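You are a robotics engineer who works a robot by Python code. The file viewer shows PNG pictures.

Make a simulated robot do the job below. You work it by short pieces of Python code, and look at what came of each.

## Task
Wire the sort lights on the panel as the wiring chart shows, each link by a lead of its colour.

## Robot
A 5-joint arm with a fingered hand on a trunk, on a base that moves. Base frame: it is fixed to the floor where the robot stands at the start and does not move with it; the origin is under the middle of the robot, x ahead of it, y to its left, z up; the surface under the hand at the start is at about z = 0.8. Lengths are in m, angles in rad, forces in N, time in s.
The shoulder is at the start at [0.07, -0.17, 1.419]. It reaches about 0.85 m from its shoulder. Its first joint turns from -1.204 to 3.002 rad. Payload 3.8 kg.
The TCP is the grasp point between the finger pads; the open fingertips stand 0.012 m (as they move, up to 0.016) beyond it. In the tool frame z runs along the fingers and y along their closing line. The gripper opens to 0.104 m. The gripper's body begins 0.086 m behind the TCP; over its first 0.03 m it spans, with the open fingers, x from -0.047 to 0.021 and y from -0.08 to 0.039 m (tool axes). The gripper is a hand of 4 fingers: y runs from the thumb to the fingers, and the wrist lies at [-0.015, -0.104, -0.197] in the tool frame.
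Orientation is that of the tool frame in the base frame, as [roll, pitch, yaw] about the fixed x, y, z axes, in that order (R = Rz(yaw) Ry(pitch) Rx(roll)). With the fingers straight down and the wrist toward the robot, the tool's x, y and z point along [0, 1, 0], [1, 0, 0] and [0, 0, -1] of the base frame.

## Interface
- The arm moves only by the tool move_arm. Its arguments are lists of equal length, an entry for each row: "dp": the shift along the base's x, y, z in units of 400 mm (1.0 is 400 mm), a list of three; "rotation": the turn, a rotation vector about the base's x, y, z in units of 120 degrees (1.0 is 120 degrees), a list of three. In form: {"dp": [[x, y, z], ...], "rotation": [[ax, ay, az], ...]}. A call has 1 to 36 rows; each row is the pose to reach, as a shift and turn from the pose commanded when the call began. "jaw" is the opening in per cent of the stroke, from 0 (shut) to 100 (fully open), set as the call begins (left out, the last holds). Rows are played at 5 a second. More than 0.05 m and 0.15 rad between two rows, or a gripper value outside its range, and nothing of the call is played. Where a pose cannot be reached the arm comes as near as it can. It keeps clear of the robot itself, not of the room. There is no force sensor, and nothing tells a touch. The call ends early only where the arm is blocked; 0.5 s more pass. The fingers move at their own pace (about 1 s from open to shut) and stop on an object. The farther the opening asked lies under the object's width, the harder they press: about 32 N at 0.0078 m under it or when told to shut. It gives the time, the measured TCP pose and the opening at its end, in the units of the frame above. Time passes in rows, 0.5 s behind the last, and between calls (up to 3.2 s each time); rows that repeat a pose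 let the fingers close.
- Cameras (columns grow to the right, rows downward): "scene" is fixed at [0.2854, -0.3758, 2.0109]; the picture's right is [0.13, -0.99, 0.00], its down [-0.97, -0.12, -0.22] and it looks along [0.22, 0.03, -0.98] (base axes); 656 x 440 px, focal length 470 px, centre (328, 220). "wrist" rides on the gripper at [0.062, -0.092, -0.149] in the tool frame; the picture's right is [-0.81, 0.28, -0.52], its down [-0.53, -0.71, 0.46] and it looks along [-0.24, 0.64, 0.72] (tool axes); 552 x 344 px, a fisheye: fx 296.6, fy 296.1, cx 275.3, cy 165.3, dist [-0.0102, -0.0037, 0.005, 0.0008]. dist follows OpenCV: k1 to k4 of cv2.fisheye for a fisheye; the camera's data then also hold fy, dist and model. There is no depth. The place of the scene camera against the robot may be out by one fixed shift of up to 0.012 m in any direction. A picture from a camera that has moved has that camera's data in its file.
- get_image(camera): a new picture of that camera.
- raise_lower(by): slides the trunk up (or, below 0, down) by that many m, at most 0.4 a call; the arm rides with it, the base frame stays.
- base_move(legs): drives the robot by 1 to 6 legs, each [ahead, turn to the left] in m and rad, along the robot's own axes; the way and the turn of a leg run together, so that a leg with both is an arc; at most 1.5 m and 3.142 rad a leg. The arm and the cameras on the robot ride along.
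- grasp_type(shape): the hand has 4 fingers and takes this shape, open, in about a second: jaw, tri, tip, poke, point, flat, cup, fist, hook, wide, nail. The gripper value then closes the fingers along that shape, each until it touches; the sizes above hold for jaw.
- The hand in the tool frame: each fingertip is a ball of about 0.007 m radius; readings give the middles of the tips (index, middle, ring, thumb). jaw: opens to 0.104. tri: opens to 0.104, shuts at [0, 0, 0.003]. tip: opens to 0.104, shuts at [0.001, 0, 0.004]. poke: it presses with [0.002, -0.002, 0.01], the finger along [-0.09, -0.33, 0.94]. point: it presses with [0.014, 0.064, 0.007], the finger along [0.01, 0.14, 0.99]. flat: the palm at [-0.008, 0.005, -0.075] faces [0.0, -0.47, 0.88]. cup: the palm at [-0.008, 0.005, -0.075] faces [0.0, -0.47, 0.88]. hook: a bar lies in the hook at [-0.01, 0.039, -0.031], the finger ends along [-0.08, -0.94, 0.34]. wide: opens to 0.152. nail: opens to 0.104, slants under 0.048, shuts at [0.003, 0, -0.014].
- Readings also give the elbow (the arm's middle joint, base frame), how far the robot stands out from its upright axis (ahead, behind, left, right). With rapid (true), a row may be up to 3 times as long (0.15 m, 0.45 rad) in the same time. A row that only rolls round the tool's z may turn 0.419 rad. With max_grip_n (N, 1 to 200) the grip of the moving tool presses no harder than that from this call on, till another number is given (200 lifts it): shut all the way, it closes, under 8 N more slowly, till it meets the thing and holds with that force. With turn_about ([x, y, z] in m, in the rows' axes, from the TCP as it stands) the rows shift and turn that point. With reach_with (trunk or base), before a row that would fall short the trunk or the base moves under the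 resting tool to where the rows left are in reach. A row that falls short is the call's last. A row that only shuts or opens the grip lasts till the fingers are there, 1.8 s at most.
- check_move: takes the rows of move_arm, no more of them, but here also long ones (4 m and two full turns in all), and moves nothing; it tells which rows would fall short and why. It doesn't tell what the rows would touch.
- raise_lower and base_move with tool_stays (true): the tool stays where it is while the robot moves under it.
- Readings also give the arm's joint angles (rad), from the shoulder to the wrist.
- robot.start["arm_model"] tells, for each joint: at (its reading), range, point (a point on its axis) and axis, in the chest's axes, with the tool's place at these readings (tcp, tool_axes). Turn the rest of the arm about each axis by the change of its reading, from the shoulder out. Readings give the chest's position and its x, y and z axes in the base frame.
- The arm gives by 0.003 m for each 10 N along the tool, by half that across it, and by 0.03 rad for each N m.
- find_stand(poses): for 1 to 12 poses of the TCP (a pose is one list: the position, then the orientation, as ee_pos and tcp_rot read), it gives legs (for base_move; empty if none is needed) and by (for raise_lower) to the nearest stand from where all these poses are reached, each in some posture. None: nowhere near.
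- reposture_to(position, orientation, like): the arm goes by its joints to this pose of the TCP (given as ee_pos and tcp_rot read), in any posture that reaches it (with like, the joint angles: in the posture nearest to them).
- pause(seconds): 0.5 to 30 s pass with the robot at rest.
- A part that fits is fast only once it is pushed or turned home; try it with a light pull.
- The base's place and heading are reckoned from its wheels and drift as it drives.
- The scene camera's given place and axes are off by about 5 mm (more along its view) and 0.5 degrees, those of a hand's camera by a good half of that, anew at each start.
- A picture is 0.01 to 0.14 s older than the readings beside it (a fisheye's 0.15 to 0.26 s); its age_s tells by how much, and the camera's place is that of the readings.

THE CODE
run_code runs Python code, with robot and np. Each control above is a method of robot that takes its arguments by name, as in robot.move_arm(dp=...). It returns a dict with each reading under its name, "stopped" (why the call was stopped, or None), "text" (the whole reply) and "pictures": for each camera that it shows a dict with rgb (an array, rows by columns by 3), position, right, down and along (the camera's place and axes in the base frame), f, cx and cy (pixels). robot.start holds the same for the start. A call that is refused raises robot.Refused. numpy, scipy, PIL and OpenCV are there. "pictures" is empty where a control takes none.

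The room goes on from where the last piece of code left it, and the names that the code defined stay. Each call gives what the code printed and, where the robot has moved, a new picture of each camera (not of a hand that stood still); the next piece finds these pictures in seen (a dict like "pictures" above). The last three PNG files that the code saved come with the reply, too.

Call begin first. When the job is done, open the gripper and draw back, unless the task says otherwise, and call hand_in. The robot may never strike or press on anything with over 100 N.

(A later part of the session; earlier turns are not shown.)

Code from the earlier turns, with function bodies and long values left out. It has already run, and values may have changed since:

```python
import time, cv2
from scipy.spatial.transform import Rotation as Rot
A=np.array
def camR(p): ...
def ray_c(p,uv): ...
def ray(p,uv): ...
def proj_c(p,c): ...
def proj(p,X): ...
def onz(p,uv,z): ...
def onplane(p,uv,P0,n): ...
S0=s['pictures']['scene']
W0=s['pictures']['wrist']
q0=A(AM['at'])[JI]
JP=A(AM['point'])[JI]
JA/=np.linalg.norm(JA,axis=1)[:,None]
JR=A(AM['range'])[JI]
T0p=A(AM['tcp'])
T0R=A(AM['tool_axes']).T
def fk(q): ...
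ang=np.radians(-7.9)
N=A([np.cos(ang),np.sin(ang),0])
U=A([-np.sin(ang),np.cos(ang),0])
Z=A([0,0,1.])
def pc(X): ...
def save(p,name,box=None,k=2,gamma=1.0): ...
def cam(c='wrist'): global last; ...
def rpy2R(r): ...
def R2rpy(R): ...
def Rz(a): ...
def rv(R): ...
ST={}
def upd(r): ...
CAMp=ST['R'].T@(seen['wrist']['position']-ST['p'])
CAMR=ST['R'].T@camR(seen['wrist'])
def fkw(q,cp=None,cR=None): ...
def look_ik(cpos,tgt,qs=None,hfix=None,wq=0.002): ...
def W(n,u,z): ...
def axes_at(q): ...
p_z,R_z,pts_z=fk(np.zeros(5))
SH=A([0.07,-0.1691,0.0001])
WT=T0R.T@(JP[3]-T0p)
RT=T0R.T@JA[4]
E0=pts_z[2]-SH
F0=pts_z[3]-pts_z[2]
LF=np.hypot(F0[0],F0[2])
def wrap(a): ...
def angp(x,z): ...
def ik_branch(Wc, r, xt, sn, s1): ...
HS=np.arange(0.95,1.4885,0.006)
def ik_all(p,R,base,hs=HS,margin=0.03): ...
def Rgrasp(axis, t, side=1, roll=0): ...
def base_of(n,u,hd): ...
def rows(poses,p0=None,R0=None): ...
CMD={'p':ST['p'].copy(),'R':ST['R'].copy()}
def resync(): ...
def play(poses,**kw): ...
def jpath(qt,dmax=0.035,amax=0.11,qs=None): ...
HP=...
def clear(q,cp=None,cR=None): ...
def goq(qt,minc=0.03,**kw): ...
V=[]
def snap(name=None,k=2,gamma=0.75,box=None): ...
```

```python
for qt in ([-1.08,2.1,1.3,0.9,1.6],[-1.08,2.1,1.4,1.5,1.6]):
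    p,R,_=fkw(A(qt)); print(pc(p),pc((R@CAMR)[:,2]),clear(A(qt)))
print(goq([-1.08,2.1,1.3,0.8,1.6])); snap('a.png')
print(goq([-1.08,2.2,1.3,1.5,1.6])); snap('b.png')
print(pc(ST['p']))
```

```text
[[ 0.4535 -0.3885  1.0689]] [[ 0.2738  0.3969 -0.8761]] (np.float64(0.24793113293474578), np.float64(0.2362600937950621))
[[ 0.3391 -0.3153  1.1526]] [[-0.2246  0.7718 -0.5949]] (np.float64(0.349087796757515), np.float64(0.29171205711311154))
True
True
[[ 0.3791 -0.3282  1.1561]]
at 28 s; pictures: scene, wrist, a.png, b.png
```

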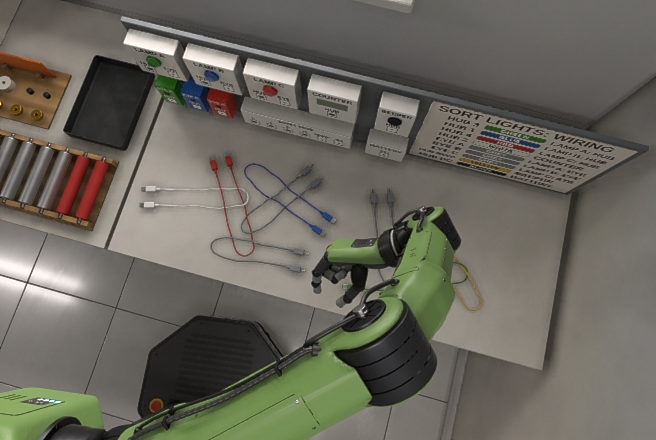

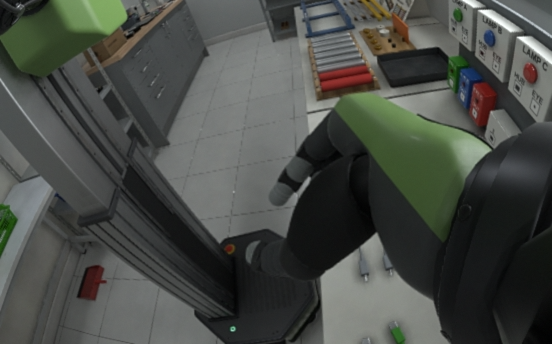

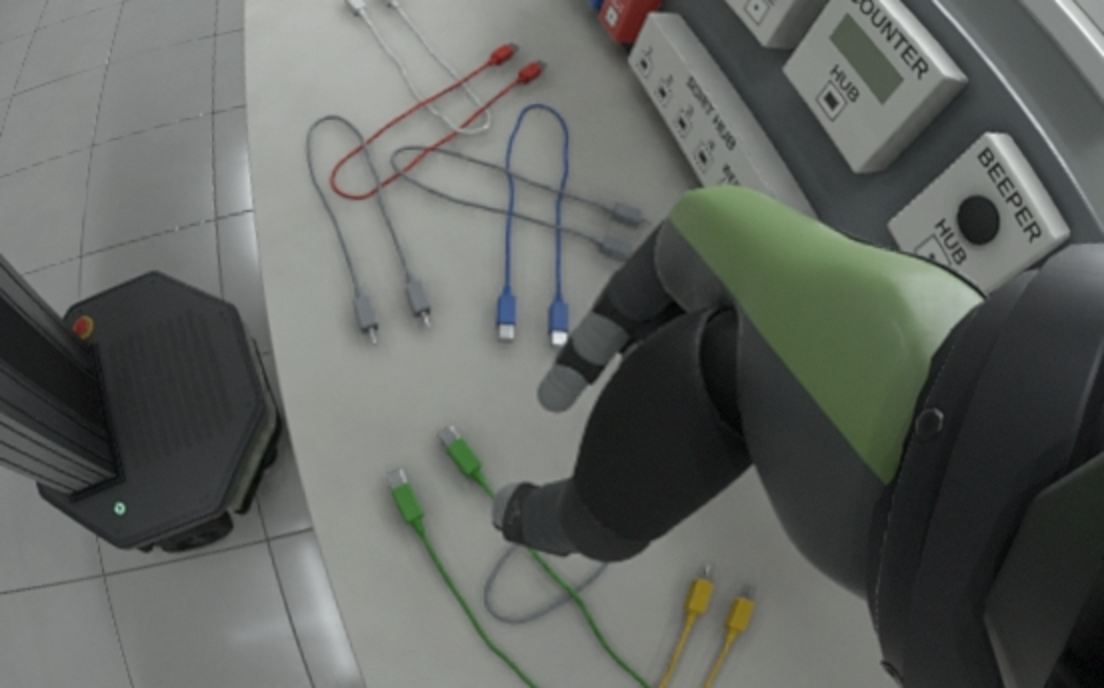

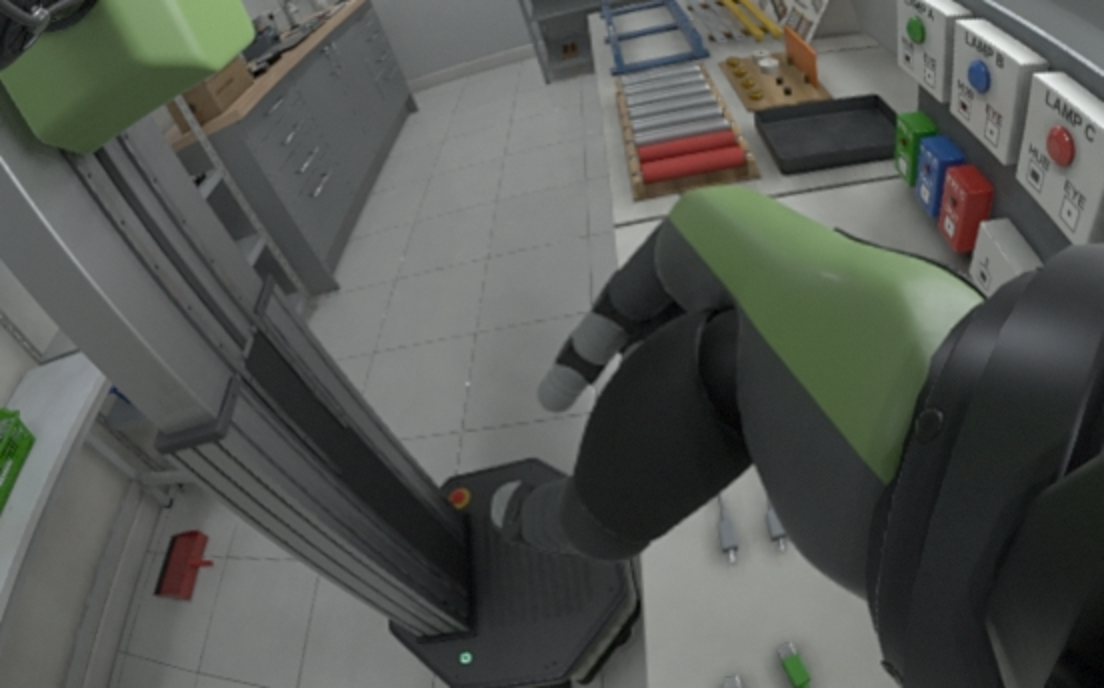

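```python
print(pc(onz(S0,[(447,400),(455,360)],0.0)), pc(onz(seen['scene'],[(445,420),(456,355)],0.0)))
def clear(q,cp=None,cR=None):
    p,R,pts=fkw(q,cp,cR); X=np.vstack([p+HP@R.T,pts[3],(pts[3]+pts[2])/2,pts[2]]); rad=np.r_[np.zeros(len(HP)),0.05,0.05,0.06]
    c=pc(X)
    dt=np.hypot(np.maximum(0.372-c[:,0],0),np.maximum(c[:,2]-0.8,0))-rad
    dp_=np.hypot(np.maximum(0.785-c[:,0],0),np.maximum(c[:,2]-1.125,0))-rad
    dw=c[:,1]+0.86-rad
    return dt.min(),dp_.min(),dw.min()
qs=ST['q']
for qt in ([-1.0,1.2,1.8,1.0,0.8],[-0.85,0.4,1.5,0.3,0.3]):
    qt=A(qt); p,R,pts=fkw(qt); print(pc(p),pc(pts[2:4]),pc((R@CAMR)[:,2]),A([clear(qs+(qt-qs)*k) for k in np.linspace(0,1,25)]).min(0)); qs=qt
```

```text
[[ 0.1809 -0.8725  0.    ]
 [ 0.3414 -0.8718  0.    ]] [[ 0.1049 -0.8806  0.    ]
 [ 0.3618 -0.8717  0.    ]]
[[ 0.2592 -0.2168  1.0464]] [[ 0.0495 -0.4833  1.3289]
 [ 0.207  -0.4282  1.0979]] [[ 0.5719  0.816  -0.0842]] [0.2407 0.2693 0.3057]
[[ 0.1976 -0.265   0.7911]] [[-0.1025 -0.3184  1.1916]
 [ 0.0496 -0.3169  0.9506]] [[ 0.8618 -0.031  -0.5063]] [0.1003 0.4701 0.3167]
at 28 s; pictures: none, as the robot has not moved
```

```python
ok=goq([-1.0,1.2,1.8,1.0,0.8]); snap('a.png')
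if ok: print(goq([-0.85,0.4,1.5,0.3,0.3])); snap('b.png',gamma=0.55)
print(ST['q'],ST['cp'])
```

```text
True
[-0.853  0.403  1.501  0.304  0.304] [ 0.0002 -0.0004  1.4195]
at 34 s; pictures: scene, wrist, a.png, b.png
```

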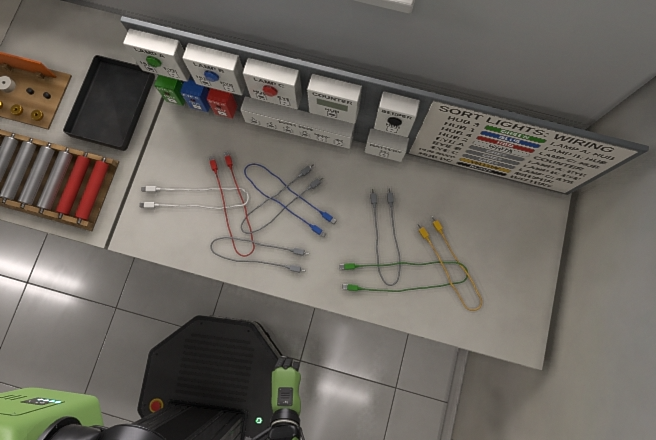

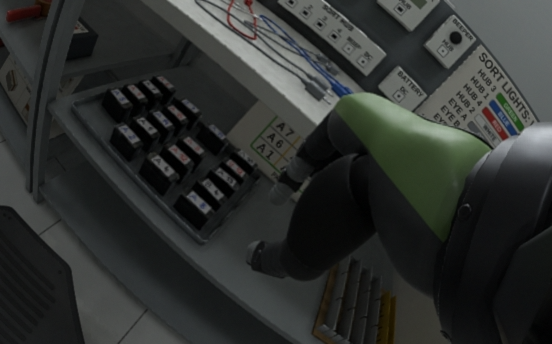

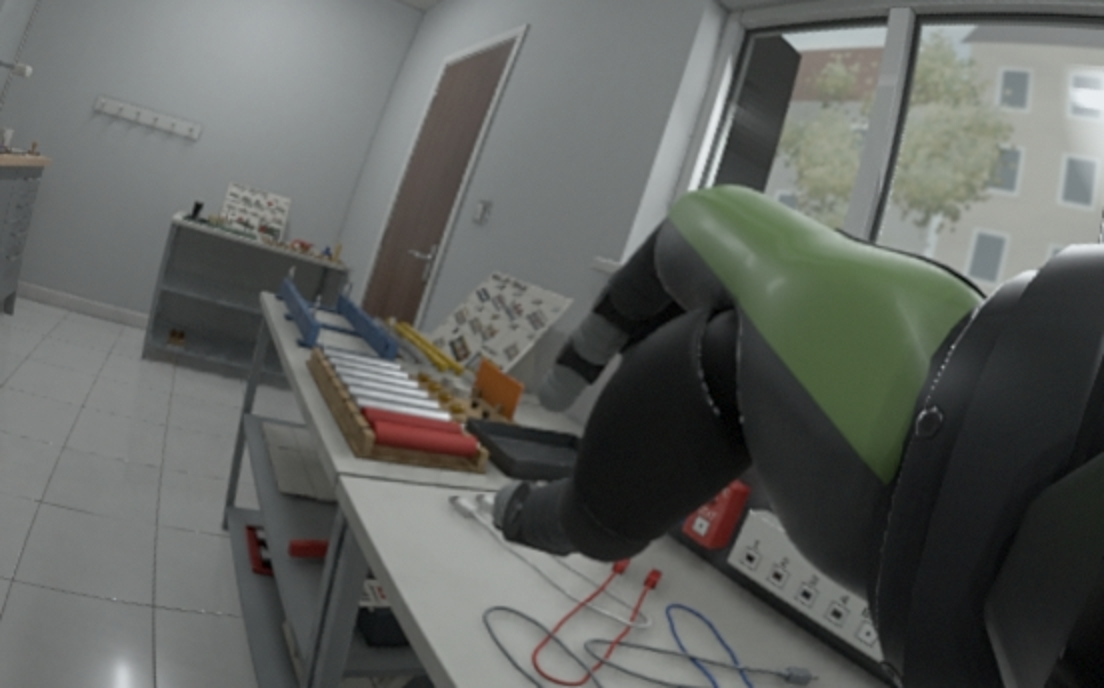

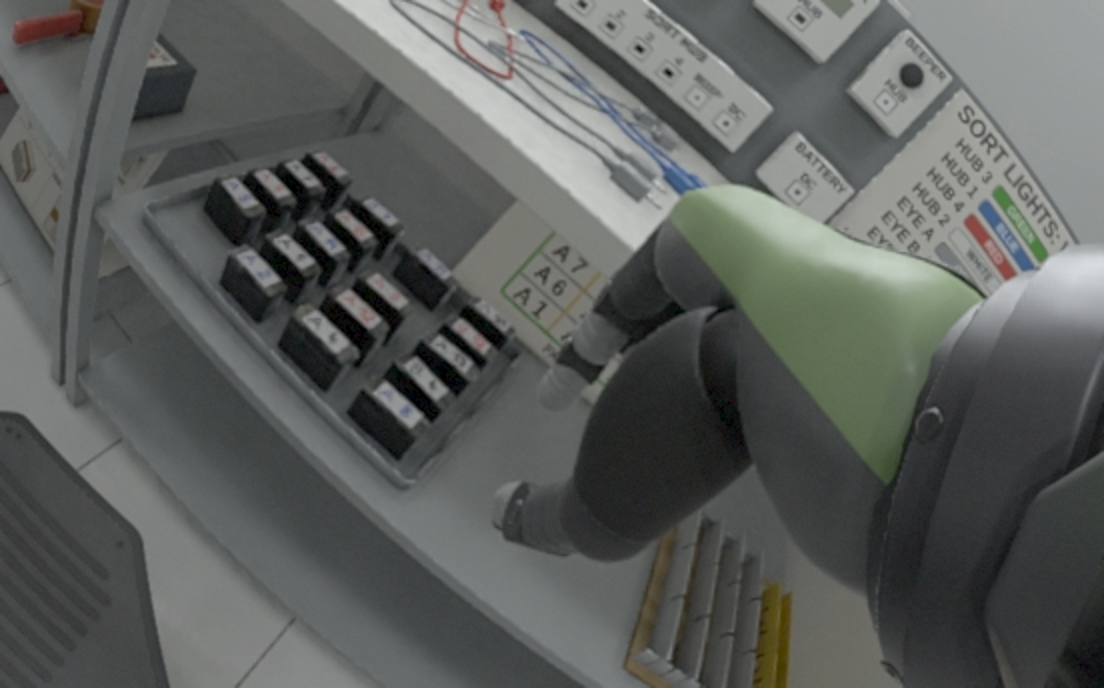

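```python
def upright(p,tgt=None,fov=100,size=(900,700),gamma=0.7,up=None):
    # pinhole view, upright
    d=camR(p)[:,2] if tgt is None else A(tgt)-p['position']; d=d/np.linalg.norm(d)
    up=Z if up is None else up
    rt=np.cross(d,up); rt/=np.linalg.norm(rt); dn=np.cross(d,rt); f=size[0]/2/np.tan(np.radians(fov/2))
    x,y=np.meshgrid((np.arange(size[0])-size[0]/2)/f,(np.arange(size[1])-size[1]/2)/f)
    D=d+x[...,None]*rt+y[...,None]*dn
    uv=proj_c(p,D.reshape(-1,3)@camR(p)).reshape(size[1],size[0],2).astype(np.float32)
    a=cv2.remap(p['rgb'],uv[...,0],uv[...,1],cv2.INTER_CUBIC)
    return (255*(a/255.)**gamma).astype(np.uint8)
ims=[]
for qt in ([-0.85,0.4,1.5,0.2,2.0],[-0.85,0.55,1.3,-0.1,2.9],[-0.85,0.55,1.3,-0.9,2.9]):
    if not goq(qt): break
    p=snap(); ims.append((255*(p['rgb']/255.)**0.55).astype(np.uint8))
for i,a in enumerate(ims): save(a,'abc'[i]+'.png',k=1.7)
```

```text
at 42 s; pictures: scene, wrist, a.png, b.png, c.png
```

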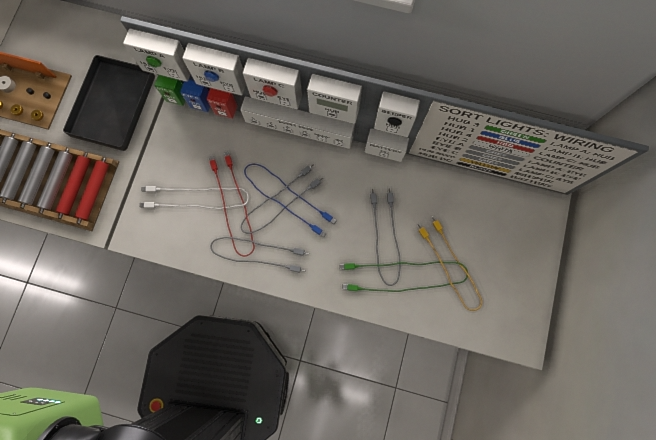

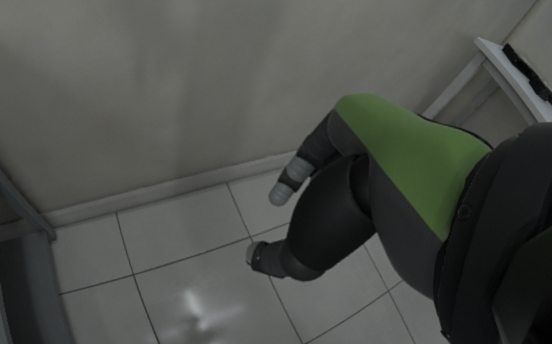

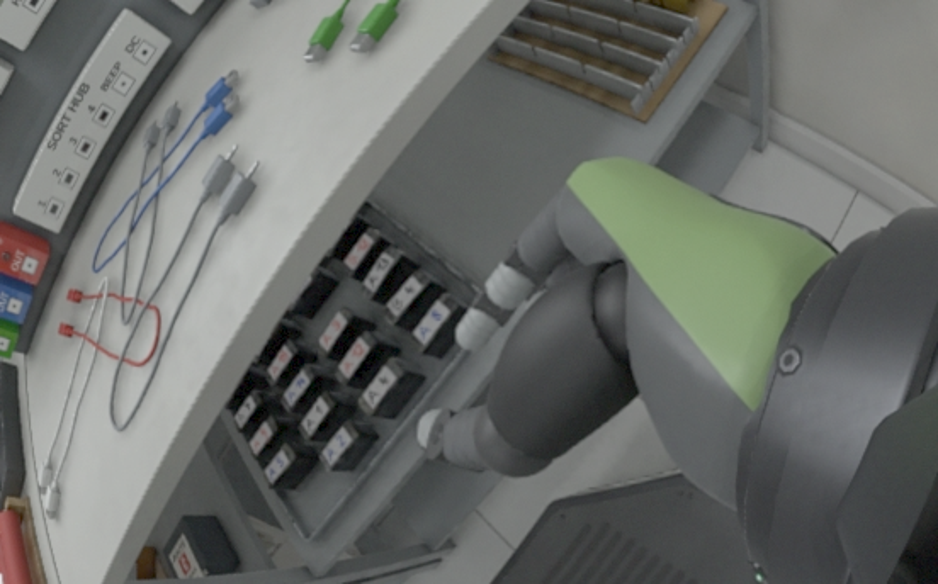

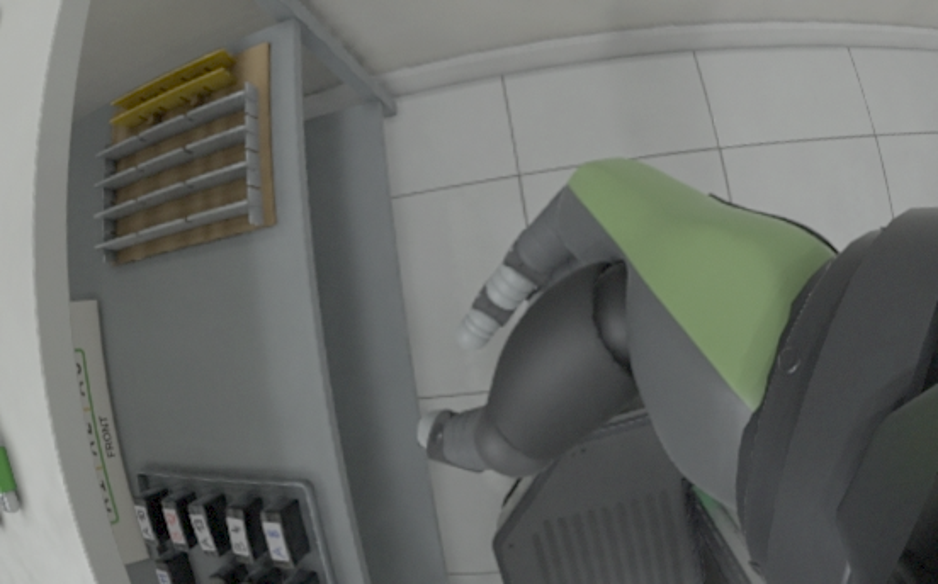

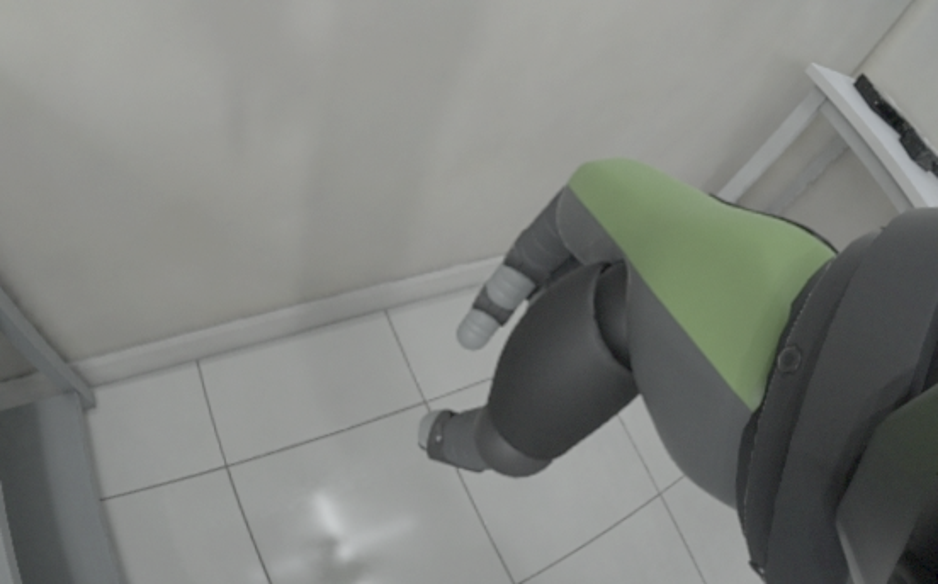

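```python
for qt in ([-1.08,0.6,0.7,-1.0,2.9],[-1.08,0.5,0.5,-0.9,1.0],[-1.08,0.5,0.5,-0.9,-1.5]):
    qt=A(qt); p,R,pts=fkw(qt); print(pc(p),pc(pts[2:4]),pc((R@CAMR)[:,2]),clear(qt))
print(pc(onz(V[-1],[(478,40),(551,125)],0.75)))
```

```text
[[-0.3415 -0.678   0.9695]] [[-0.1119 -0.3801  1.2613]
 [-0.189  -0.5253  1.0286]] [[-0.894  -0.4466 -0.0371]] (np.float64(0.5557752048000837), np.float64(0.8471675920099149), np.float64(0.15133658967758112))
[[-0.4681 -0.5912  1.0369]] [[-0.1313 -0.3536  1.253 ]
 [-0.2643 -0.4994  1.0474]] [[-0.7191 -0.6746  0.1668]] (np.float64(0.6171526056086614), np.float64(0.8652254070503997), np.float64(0.21172344965677248))
[[-0.431  -0.6477  1.0638]] [[-0.1313 -0.3536  1.253 ]
 [-0.2643 -0.4994  1.0474]] [[-0.7933 -0.5345 -0.2916]] (np.float64(0.6171526056086614), np.float64(0.8652254070503997), np.float64(0.18504114432102803))
[[-0.8647 -0.7862  0.75  ]
 [-0.9486 -0.4425  0.75  ]]
at 42 s; pictures: none, as the robot has not moved
```

```python
ims=[]
for qt in ([-1.08,0.4,0.4,-0.9,2.9],[-1.08,0.15,0.3,-0.75,2.2]):
    if not goq(qt): break
    p=snap(); ims.append(upright(p,fov=110,size=(1000,700)))
for i,a in enumerate(ims): save(a,'abc'[i]+'.png',k=1)
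```

```text
at 49 s; pictures: scene, wrist, a.png, b.png
```

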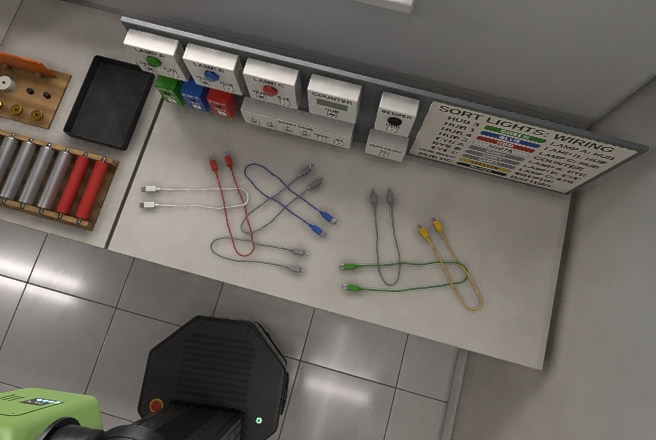

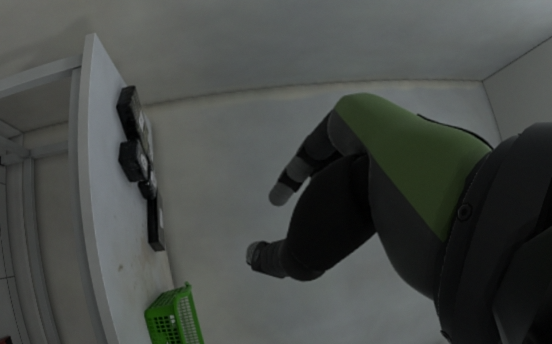

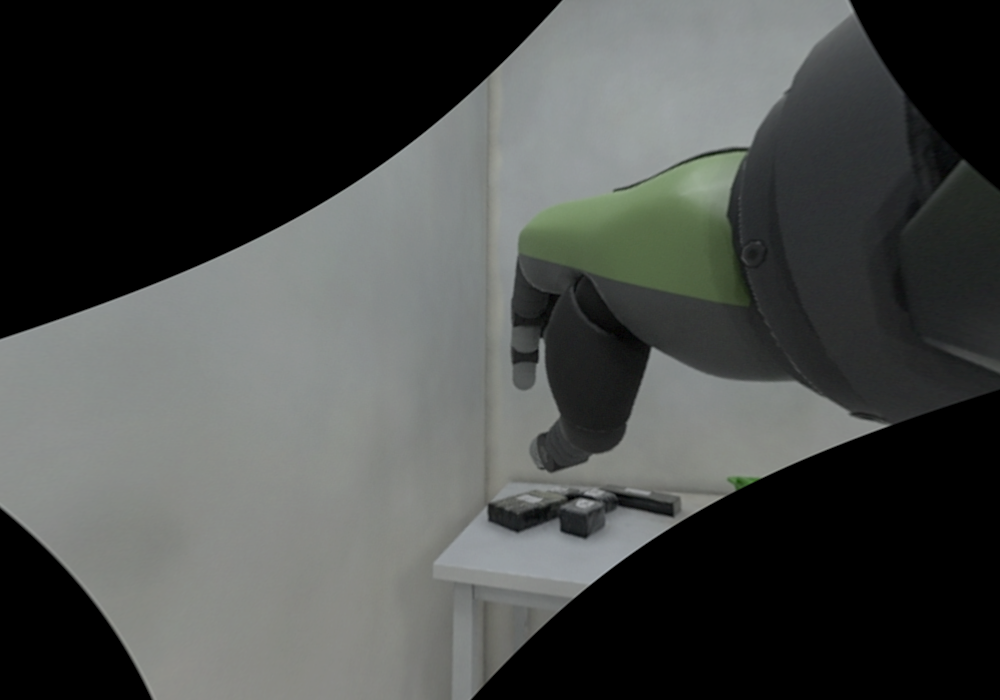

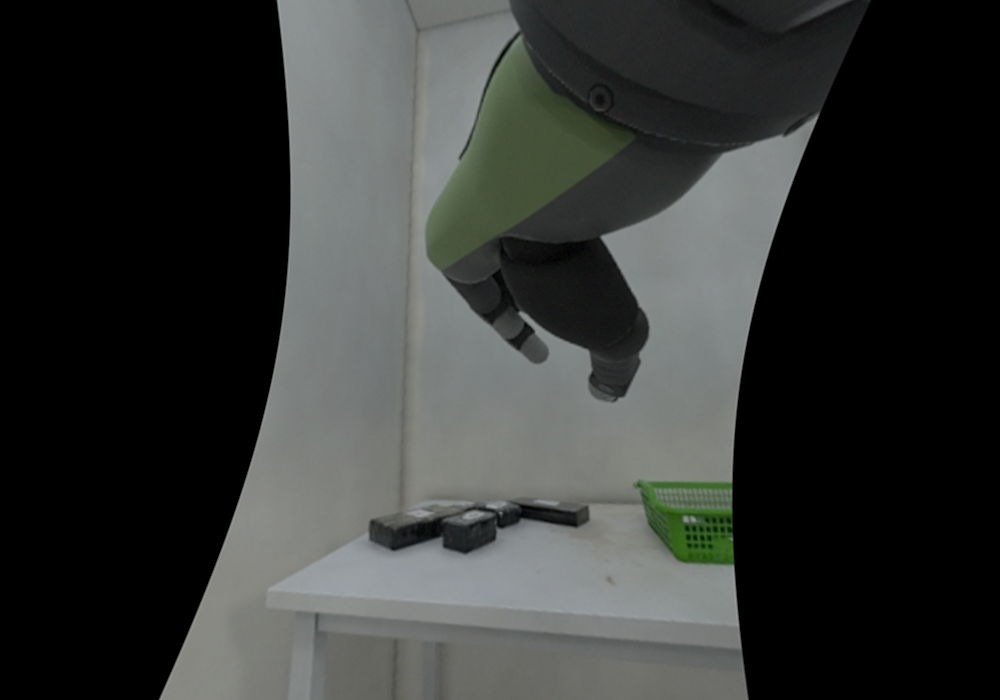

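```python
print(len(V)); p=V[-4]
print('leg foot',pc(onz(p,[(390/1.7,115/1.7)],0.0)),'low shelf edge',[pc(onz(p,[(392/1.7,200/1.7),(440/1.7,550/1.7)],z)) for z in (0.1,0.15)])
print('base',onz(p,[(497/1.7,540/1.7),(552/1.7,458/1.7),(503/1.7,505/1.7)],0.25))
def clear2(q,base,h):
    return clear(q,A([base[0],base[1],h]),Rz(base[2]))
for hd in (70,90):
 for t in (45,55,65):
  for z in (0.855,1.01):
    R=Rgrasp(N,np.radians(t),1); p=W(0.775,0,z); L=[]
    for ub in np.arange(-0.3,0.71,0.1):
        b=base_of(0.08,ub,np.radians(hd))
        for h,q in ik_all(p,R,b): L.append(f"u{ub:.1f} h{h:.2f} {np.round(q,1).tolist()}")
    print(hd,t,z,' | '.join(L))
```

```text
10
leg foot [[ 0.4036 -0.8387  0.    ]] low shelf edge [array([[ 0.3864, -0.6352,  0.1   ],
       [ 0.3919,  0.0223,  0.1   ]]), array([[ 0.3703, -0.6236,  0.15  ],
       [ 0.3755, -0.0053,  0.15  ]])]
base [[ 0.2385 -0.1099  0.25  ]
 [ 0.1276 -0.2233  0.25  ]
 [ 0.2145 -0.1668  0.25  ]]
70 45 0.855 u0.2 h1.41 [-0.6, 0.8, 1.0, -1.0, -3.0] | u0.3 h1.41 [-0.7, 0.8, 0.8, -0.8, -2.9] | u0.4 h1.38 [-0.7, 0.8, 0.5, -0.4, -2.8] | u0.6 h1.06 [1.8, 2.2, 0.1, -0.5, 0.8]
70 45 1.01 u0.6 h1.09 [1.8, 2.1, 0.4, -0.9, 0.8] | u0.6 h1.21 [1.8, 2.2, 0.1, -0.5, 0.8]
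70 55 0.855 u0.1 h1.32 [-0.6, 1.0, 1.5, -1.5, -2.8] | u0.2 h1.34 [-0.8, 1.0, 1.3, -1.2, -2.6] | u0.3 h1.33 [-1.0, 1.0, 1.2, -1.0, -2.5] | u0.6 h1.05 [2.3, 2.2, 0.6, -0.7, 0.5]
70 55 1.01 u0.1 h1.48 [-0.6, 1.0, 1.5, -1.5, -2.8] | u0.3 h1.48 [-1.0, 1.0, 1.2, -1.0, -2.5] | u0.6 h1.09 [2.0, 2.1, 0.7, -0.9, 0.7] | u0.6 h1.20 [2.3, 2.2, 0.6, -0.7, 0.5]
70 65 0.855 u0.0 h1.20 [-0.5, 1.1, 1.8, -1.9, -2.8] | u0.1 h1.26 [-0.8, 1.1, 1.6, -1.6, -2.6] | u0.2 h1.28 [-1.0, 1.1, 1.5, -1.4, -2.4]
70 65 1.01 u0.0 h1.36 [-0.5, 1.1, 1.8, -1.9, -2.8] | u0.1 h1.42 [-0.8, 1.1, 1.6, -1.6, -2.6] | u0.2 h1.44 [-1.0, 1.1, 1.5, -1.4, -2.4]
90 45 0.855 u-0.3 h1.21 [0.2, 0.9, 1.2, -2.0, 2.9] | u0.0 h1.47 [-0.2, 0.7, 0.6, -1.0, -2.9] | u0.1 h1.48 [-0.3, 0.7, 0.4, -0.7, -2.9] | u0.2 h1.45 [-0.4, 0.6, 0.1, -0.4, -2.9]
90 45 1.01 u-0.3 h1.36 [0.2, 0.9, 1.2, -2.0, 2.9] | u0.5 h1.02 [1.7, 2.4, 0.6, -1.1, 0.9]
90 55 0.855 u-0.1 h1.37 [-0.3, 0.8, 1.1, -1.5, -2.8] | u0.0 h1.41 [-0.5, 0.8, 1.0, -1.3, -2.7] | u0.1 h1.42 [-0.7, 0.7, 0.9, -1.1, -2.6] | u0.2 h1.40 [-0.9, 0.7, 0.9, -0.9, -2.5] | u0.4 h1.19 [2.8, 2.3, 1.1, -0.7, 0.3] | u0.5 h1.02 [2.2, 2.4, 0.9, -0.9, 0.7]
90 55 1.01 u0.4 h1.35 [2.8, 2.3, 1.1, -0.7, 0.3] | u0.5 h1.08 [2.0, 2.4, 0.9, -1.0, 0.8] | u0.5 h1.18 [2.2, 2.4, 0.9, -0.9, 0.7]
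90 65 0.855 u-0.2 h1.23 [-0.3, 1.0, 1.4, -1.9, -2.9] | u-0.1 h1.31 [-0.5, 0.9, 1.3, -1.7, -2.7] | u0.0 h1.34 [-0.7, 0.8, 1.3, -1.5, -2.5] | u0.1 h1.35 [-0.9, 0.8, 1.2, -1.3, -2.4] | u0.2 h1.32 [-1.1, 0.8, 1.2, -1.2, -2.2] | u0.4 h1.06 [2.8, 2.2, 1.4, -0.9, 0.3]
90 65 1.01 u-0.2 h1.38 [-0.3, 1.0, 1.4, -1.9, -2.9] | u-0.1 h1.46 [-0.5, 0.9, 1.3, -1.7, -2.7] | u0.2 h1.48 [-1.1, 0.8, 1.2, -1.2, -2.2] | u0.4 h1.21 [2.8, 2.2, 1.4, -0.9, 0.3]
at 49 s; pictures: none, as the robot has not moved
```

```python
qs=ST['q']
for qt in ([-0.9,0.8,1.3,-0.7,0.0],[-0.7,1.0,1.7,-1.1,-2.6]):
    qt=A(qt); p,R,pts=fkw(qt); print(pc(p),pc(pts[2:4]),pc((R@CAMR)[:,2]),A([clear(qs+(qt-qs)*k) for k in np.linspace(0,1,25)]).min(0)); qs=qt
print(A([clear2(qs,base_of(0,0,a),1.42) for a in np.linspace(0.1,1.2,12)]).min(0))
ok=goq([-0.9,0.8,1.3,-0.7,0.0]) and goq([-0.7,1.0,1.7,-1.1,-2.6])
print(ok,ST['r']['text'])
```

```text
[[ 0.037  -0.6228  0.8279]] [[-0.04   -0.4218  1.2494]
 [ 0.0772 -0.4814  0.9966]] [[ 0.2016 -0.69   -0.6952]] [0.2403 0.6466 0.2222]
[[ 0.3427 -0.5661  0.9378]] [[ 0.0365 -0.4537  1.2603]
 [ 0.254  -0.4177  1.0798]] [[ 0.1235 -0.4976 -0.8586]] [0.1187 0.3972 0.2046]
[0.1038 0.1023 0.2417]
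True time_s: 59.3
ee_pos: [0.2635, -0.6092, 0.9373]
tcp_rot: [-2.386, -0.782, -1.518]
grip_width: 0.0308
shape: tip
fingertips: [[0.0002, 0.0222, 0.0038], [-0.0085, -0.004, -0.0469], [-0.0247, -0.0066, -0.0554], [0.0002, -0.0225, 0.0032]]
joint angles: [-0.698, 1.0, 0.0, 1.696, 0.0, -1.096, -2.601]
elbow: [-0.0229, -0.4562, 1.2581]
joints allow a turn about the tool's z of: [0.0, 0.0]
trunk travel left (down, up): [-0.872, 0.068]
robot x, y, heading: [-0.0027, 0.0025, 0.004]
stands out: [0.293, 0.272, 0.309, 0.634]
chest position: [0.0007, -0.0009, 1.42]
chest axes: [[1.0, 0.0, -0.0001], [0.0, 1.0, 0.0003], [0.0001, -0.0003, 1.0]]
at 59 s; pictures: scene, wrist
```

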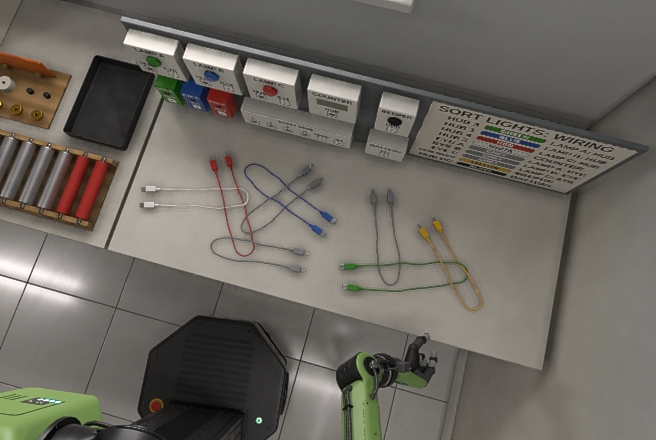

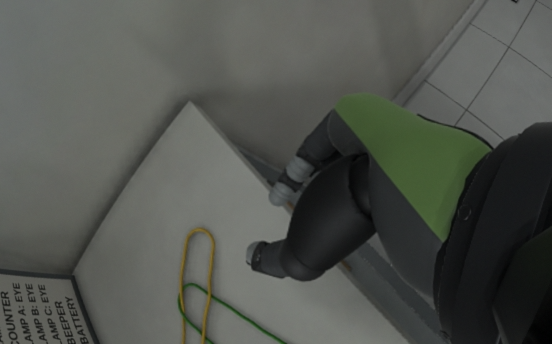

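```python
SCENE0=seen['scene']['rgb'].copy()
def drive(legs,**kw):
    r=upd(robot.base_move(legs=legs,**kw)); resync()
    if r['stopped']: print('BASE STOP',r['stopped'],r['text'])
    return r
r=drive([[0,np.radians(68)+ang],[0.16,0],[0,np.radians(-8)]]); print(r['text']); print(pc(ST['cp']))
```

```text
time_s: 64.3
ee_pos: [0.721, -0.0186, 0.9365]
tcp_rot: [-2.385, -0.781, -0.595]
grip_width: 0.0308
shape: tip
fingertips: [[0.0002, 0.0222, 0.0038], [-0.0085, -0.004, -0.0469], [-0.0247, -0.0066, -0.0554], [0.0002, -0.0225, 0.0032]]
joint angles: [-0.696, 1.0, 0.0, 1.695, 0.0, -1.094, -2.599]
elbow: [0.425, -0.1558, 1.2607]
trunk travel left (down, up): [-0.872, 0.068]
robot x, y, heading: [0.0759, 0.14, 0.925]
stands out: [0.294, 0.272, 0.309, 0.634]
chest position: [0.0762, 0.1378, 1.4187]
chest axes: [[0.6019, 0.7986, -0.0005], [-0.7986, 0.6019, 0.0003], [0.0005, 0.0002, 1.0]]
[[0.0565 0.147  1.4187]]
at 64 s; pictures: scene, wrist
```

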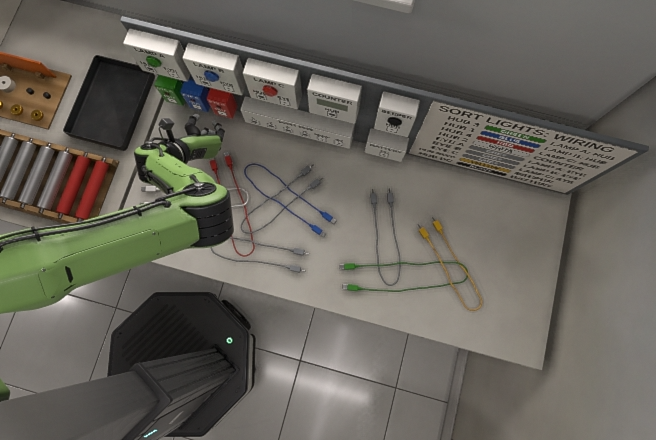

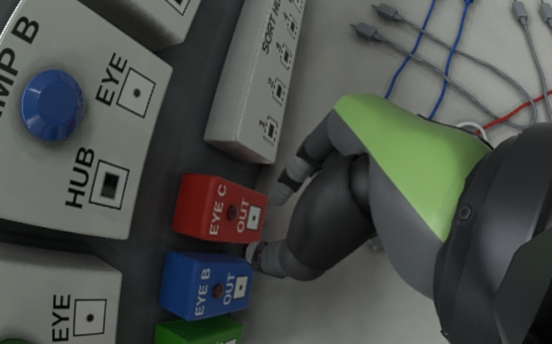

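```python
HM=np.zeros((344,552),np.uint8)
cv2.fillPoly(HM,[A([(240,240),(264,190),(333,90),(382,89),(490,140),(552,116),(552,344),(434,344),(428,298),(383,264),(372,244),(312,286),(246,276)],np.int32)],1)
def visible(p,X,m=12):
    uv=proj(p,X); c=(np.atleast_2d(X)-p['position'])@camR(p)
    ok=(c[:,2]>0)&(uv[:,0]>m)&(uv[:,0]<552-m)&(uv[:,1]>m)&(uv[:,1]<344-m)
    i=np.clip(uv,0,[551,343]).astype(int); return ok&(HM[i[:,1],i[:,0]]==0)
def mkcam(p,R):
    c=dict(W0); c.pop('rgb'); M=R@CAMR; c.update(position=p+R@CAMp,right=M[:,0],down=M[:,1],along=M[:,2]); return c
SK=dict(LAh=(.226,1.01),LAe=(.166,1.01),LBh=(.089,1.01),LBe=(.033,1.01),LCh=(-.048,1.01),LCe=(-.103,1.01),CNT=(-.217,1.01),BEEP=(-.358,1.01),EA=(.226,.855),EB=(.157,.855),EC=(.083,.855),H1=(-.005,.855),H2=(-.052,.855),H3=(-.099,.855),H4=(-.146,.855),HB=(-.192,.855),HDC=(-.238,.855),BAT=(-.359,.855))
SN=list(SK); SX=A([W(0.792,*SK[k]) for k in SN])
rng=np.random.default_rng(0); C=[]
for i in range(9000):
    q=rng.uniform([-1.1,0.3,0.5,-1.6,-2.9],[0.2,1.9,2.3,0.9,2.9])
    p,R,_=fkw(q); c=pc(p)[0]
    if not(0.45<c[0]<0.72 and 0.9<c[2]<1.12): continue
    if min(clear(q))<0.07: continue
    cm=mkcam(p,R); v=visible(cm,SX); d=SX-cm['position']; dist=np.linalg.norm(d,axis=1)
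    w=v*np.clip(d@N/dist,0,1)*np.clip(0.3/dist,0,1.3)**2
    if w.sum()>2.5: C.append((q,w))
print(len(C))
sel=[];cov=np.zeros(len(SN))
for k in range(16):
    sc=[(w/(0.5+cov)).sum()*min([1]+[np.linalg.norm((q-s_)*[1,1,1,1,.6])/0.9 for s_ in sel]) for q,w in C]
    q,w=C[int(np.argmax(sc))]; sel.append(q); cov+=w
sel.sort(key=lambda q:q[4])
for q in sel: print(np.round(q,2),pc(fkw(q)[0]))
print(dict(zip(SN,np.round(cov,1))))
```

```text
126
[-1.06  0.99  0.6   0.72 -2.54] [[ 0.6682 -0.2131  0.929 ]]
[-0.99  1.15  1.92 -1.32 -2.45] [[0.6609 0.0294 0.9646]]
[-0.54  0.83  1.66 -1.36 -2.34] [[0.6903 0.0567 0.9193]]
[-0.76  1.1   1.66 -0.31 -2.22] [[0.6945 0.2029 0.951 ]]
[-0.9   1.02  1.93 -1.17 -1.81] [[0.6416 0.0509 0.9443]]
[-0.9   1.26  2.05 -0.88 -1.19] [[0.6482 0.1708 0.9863]]
[-1.04  1.22  1.91 -1.48 -1.18] [[ 0.6779 -0.0395  1.0246]]
[-0.52  1.07  2.11 -1.6  -1.14] [[0.6882 0.1399 1.0763]]
[-0.69  0.97  1.54 -1.34 -0.16] [[ 0.6773 -0.092   0.9472]]
[-0.84  1.15  2.01 -1.52  0.08] [[0.6433 0.0117 1.0061]]
[-1.    1.17  1.61 -0.87  0.3 ] [[ 0.6849 -0.0756  0.9208]]
[-1.07  1.79  2.21 -1.2   0.48] [[0.6497 0.1858 1.0462]]
[-0.52  0.84  1.55 -1.59  0.86] [[ 0.6236 -0.0414  0.9047]]
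[-0.93  0.95  1.28 -1.45  2.21] [[ 0.6298 -0.2708  0.9441]]
[-0.84  1.11  1.64 -0.39  2.7 ] [[0.6472 0.1598 0.9048]]
[-0.89  1.3   2.28 -1.29  2.87] [[0.5808 0.2149 1.0127]]
{'LAh': np.float64(3.2), 'LAe': np.float64(4.9), 'LBh': np.float64(9.0), 'LBe': np.float64(8.2), 'LCh': np.float64(7.3), 'LCe': np.float64(6.6), 'CNT': np.float64(3.4), 'BEEP': np.float64(1.2), 'EA': np.float64(2.9), 'EB': np.float64(5.6), 'EC': np.float64(5.6), 'H1': np.float64(4.8), 'H2': np.float64(4.3), 'H3': np.float64(3.7), 'H4': np.float64(4.1), 'HB': np.float64(4.8), 'HDC': np.float64(3.8), 'BAT': np.float64(1.4)}
at 64 s; pictures: none, as the robot has not moved
```

```python
CAL=[]
def hold(n=1,**kw): return play([(CMD['p'],CMD['R'])]*n,**kw)
order=[2,1,3,4,0,6,5,7,9,11,10,8,12,13,14,15]
for i in order:
    if not goq(sel[i],minc=0.035): print('skip',i); continue
    upd(robot.pause(seconds=0.5)); CAL.append(snap())
print(len(CAL))
def rect(p,n0=0.792,ur=(0.28,-0.42),zr=(1.12,0.80),res=0.0005):
    us=np.arange(ur[0],ur[1],-res); zs=np.arange(zr[0],zr[1],-res); uu,zz=np.meshgrid(us,zs)
    X=n0*N+uu[...,None]*U+zz[...,None]*Z
    uv=proj(p,X.reshape(-1,3)).reshape(*uu.shape,2).astype(np.float32)
    return cv2.remap(p['rgb'],uv[...,0],uv[...,1],cv2.INTER_CUBIC)
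ims=[rect(p,res=0.0014) for p in CAL]
while len(ims)%3: ims.append(ims[0]*0)
save(np.vstack([np.hstack(ims[i:i+3]) for i in range(0,len(ims),3)]),'a.png',k=1,gamma=0.7)
```

```text
too near [0.0185 0.0793 0.5197]
skip 0
15
at 104 s; pictures: scene, wrist, a.png
```

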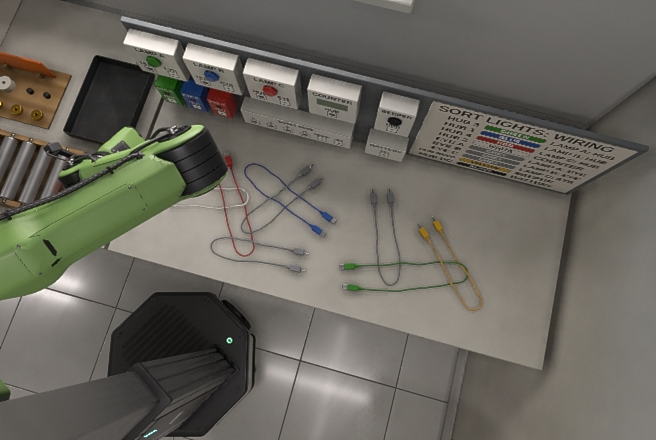

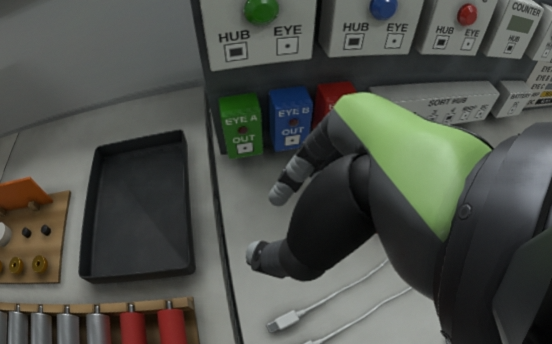

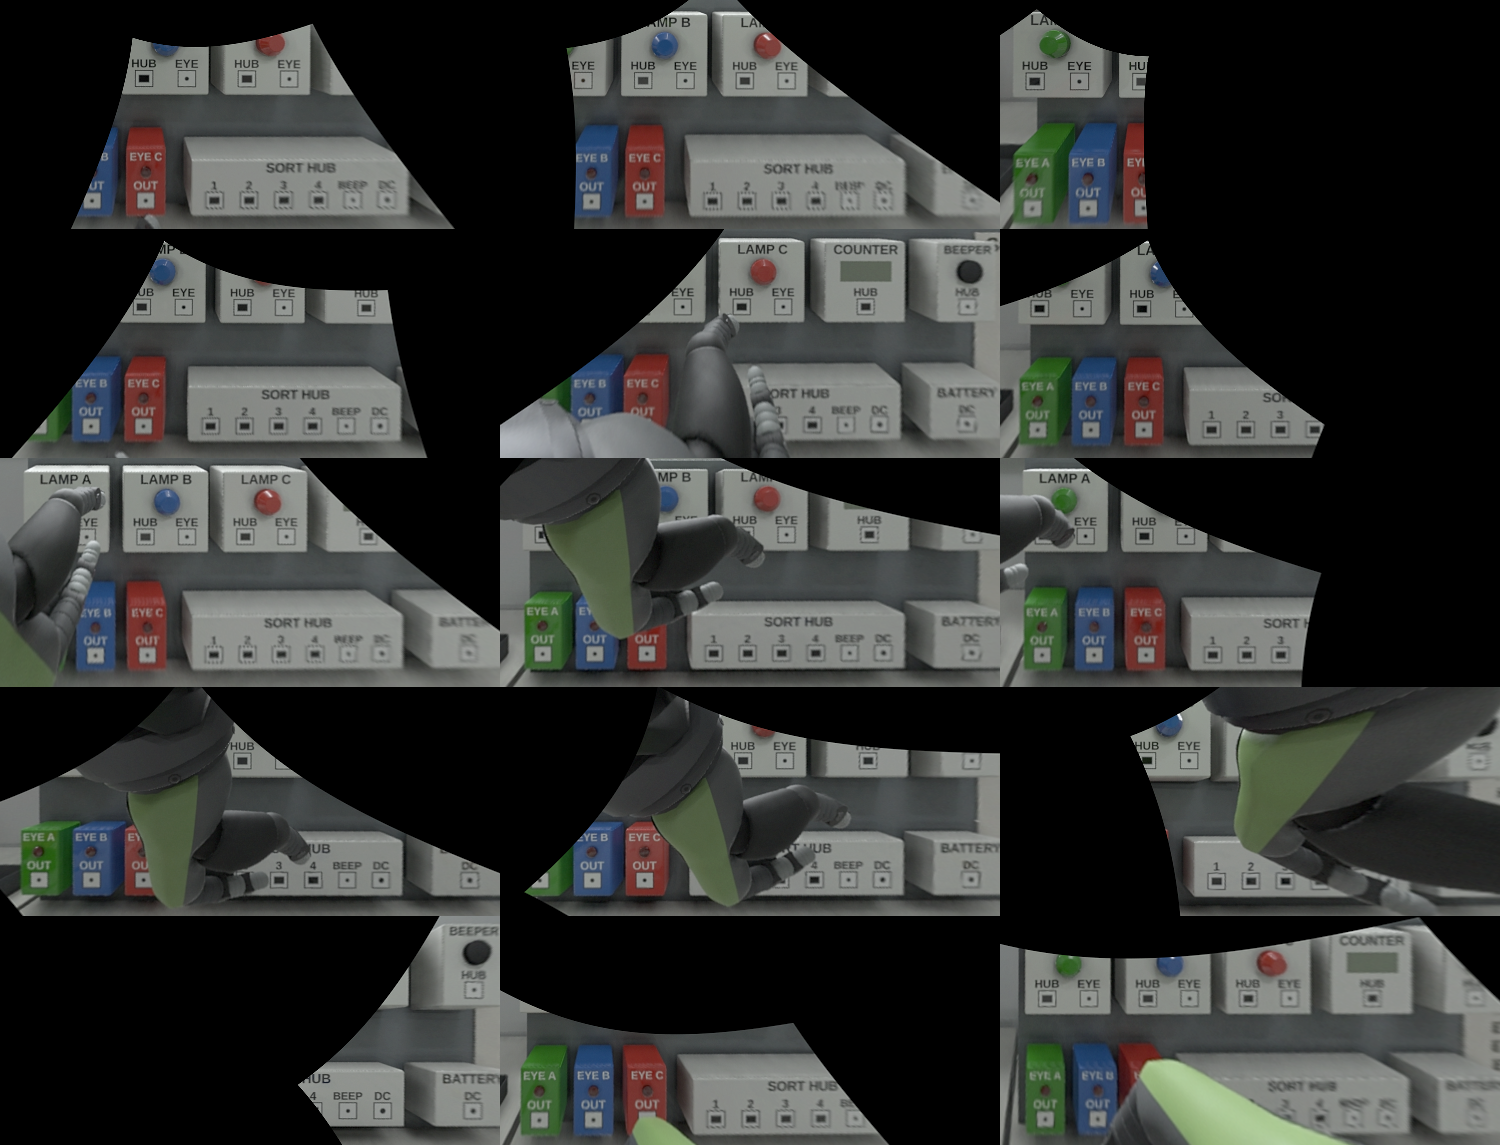

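```python
ims=[rect(CAL[0],ur=(0.105,0.0),zr=(1.035,0.985),res=0.00015),rect(CAL[5],ur=(0.105,0.0),zr=(1.035,0.985),res=0.00015),rect(CAL[11],ur=(0.0,-0.105),zr=(0.875,0.825),res=0.00015),rect(CAL[12],ur=(-0.165,-0.27),zr=(0.875,0.825),res=0.00015),rect(CAL[2],ur=(0.245,0.14),zr=(0.865,0.815),res=0.00015),rect(CAL[2],ur=(0.25,0.145),zr=(1.035,0.985),res=0.00015)]
ims=[a[:333,:699] for a in ims]
save(np.vstack([np.hstack(ims[i:i+2]) for i in range(0,6,2)]),'a.png',k=1,gamma=0.6)
```

```text
at 104 s; pictures: a.png
```

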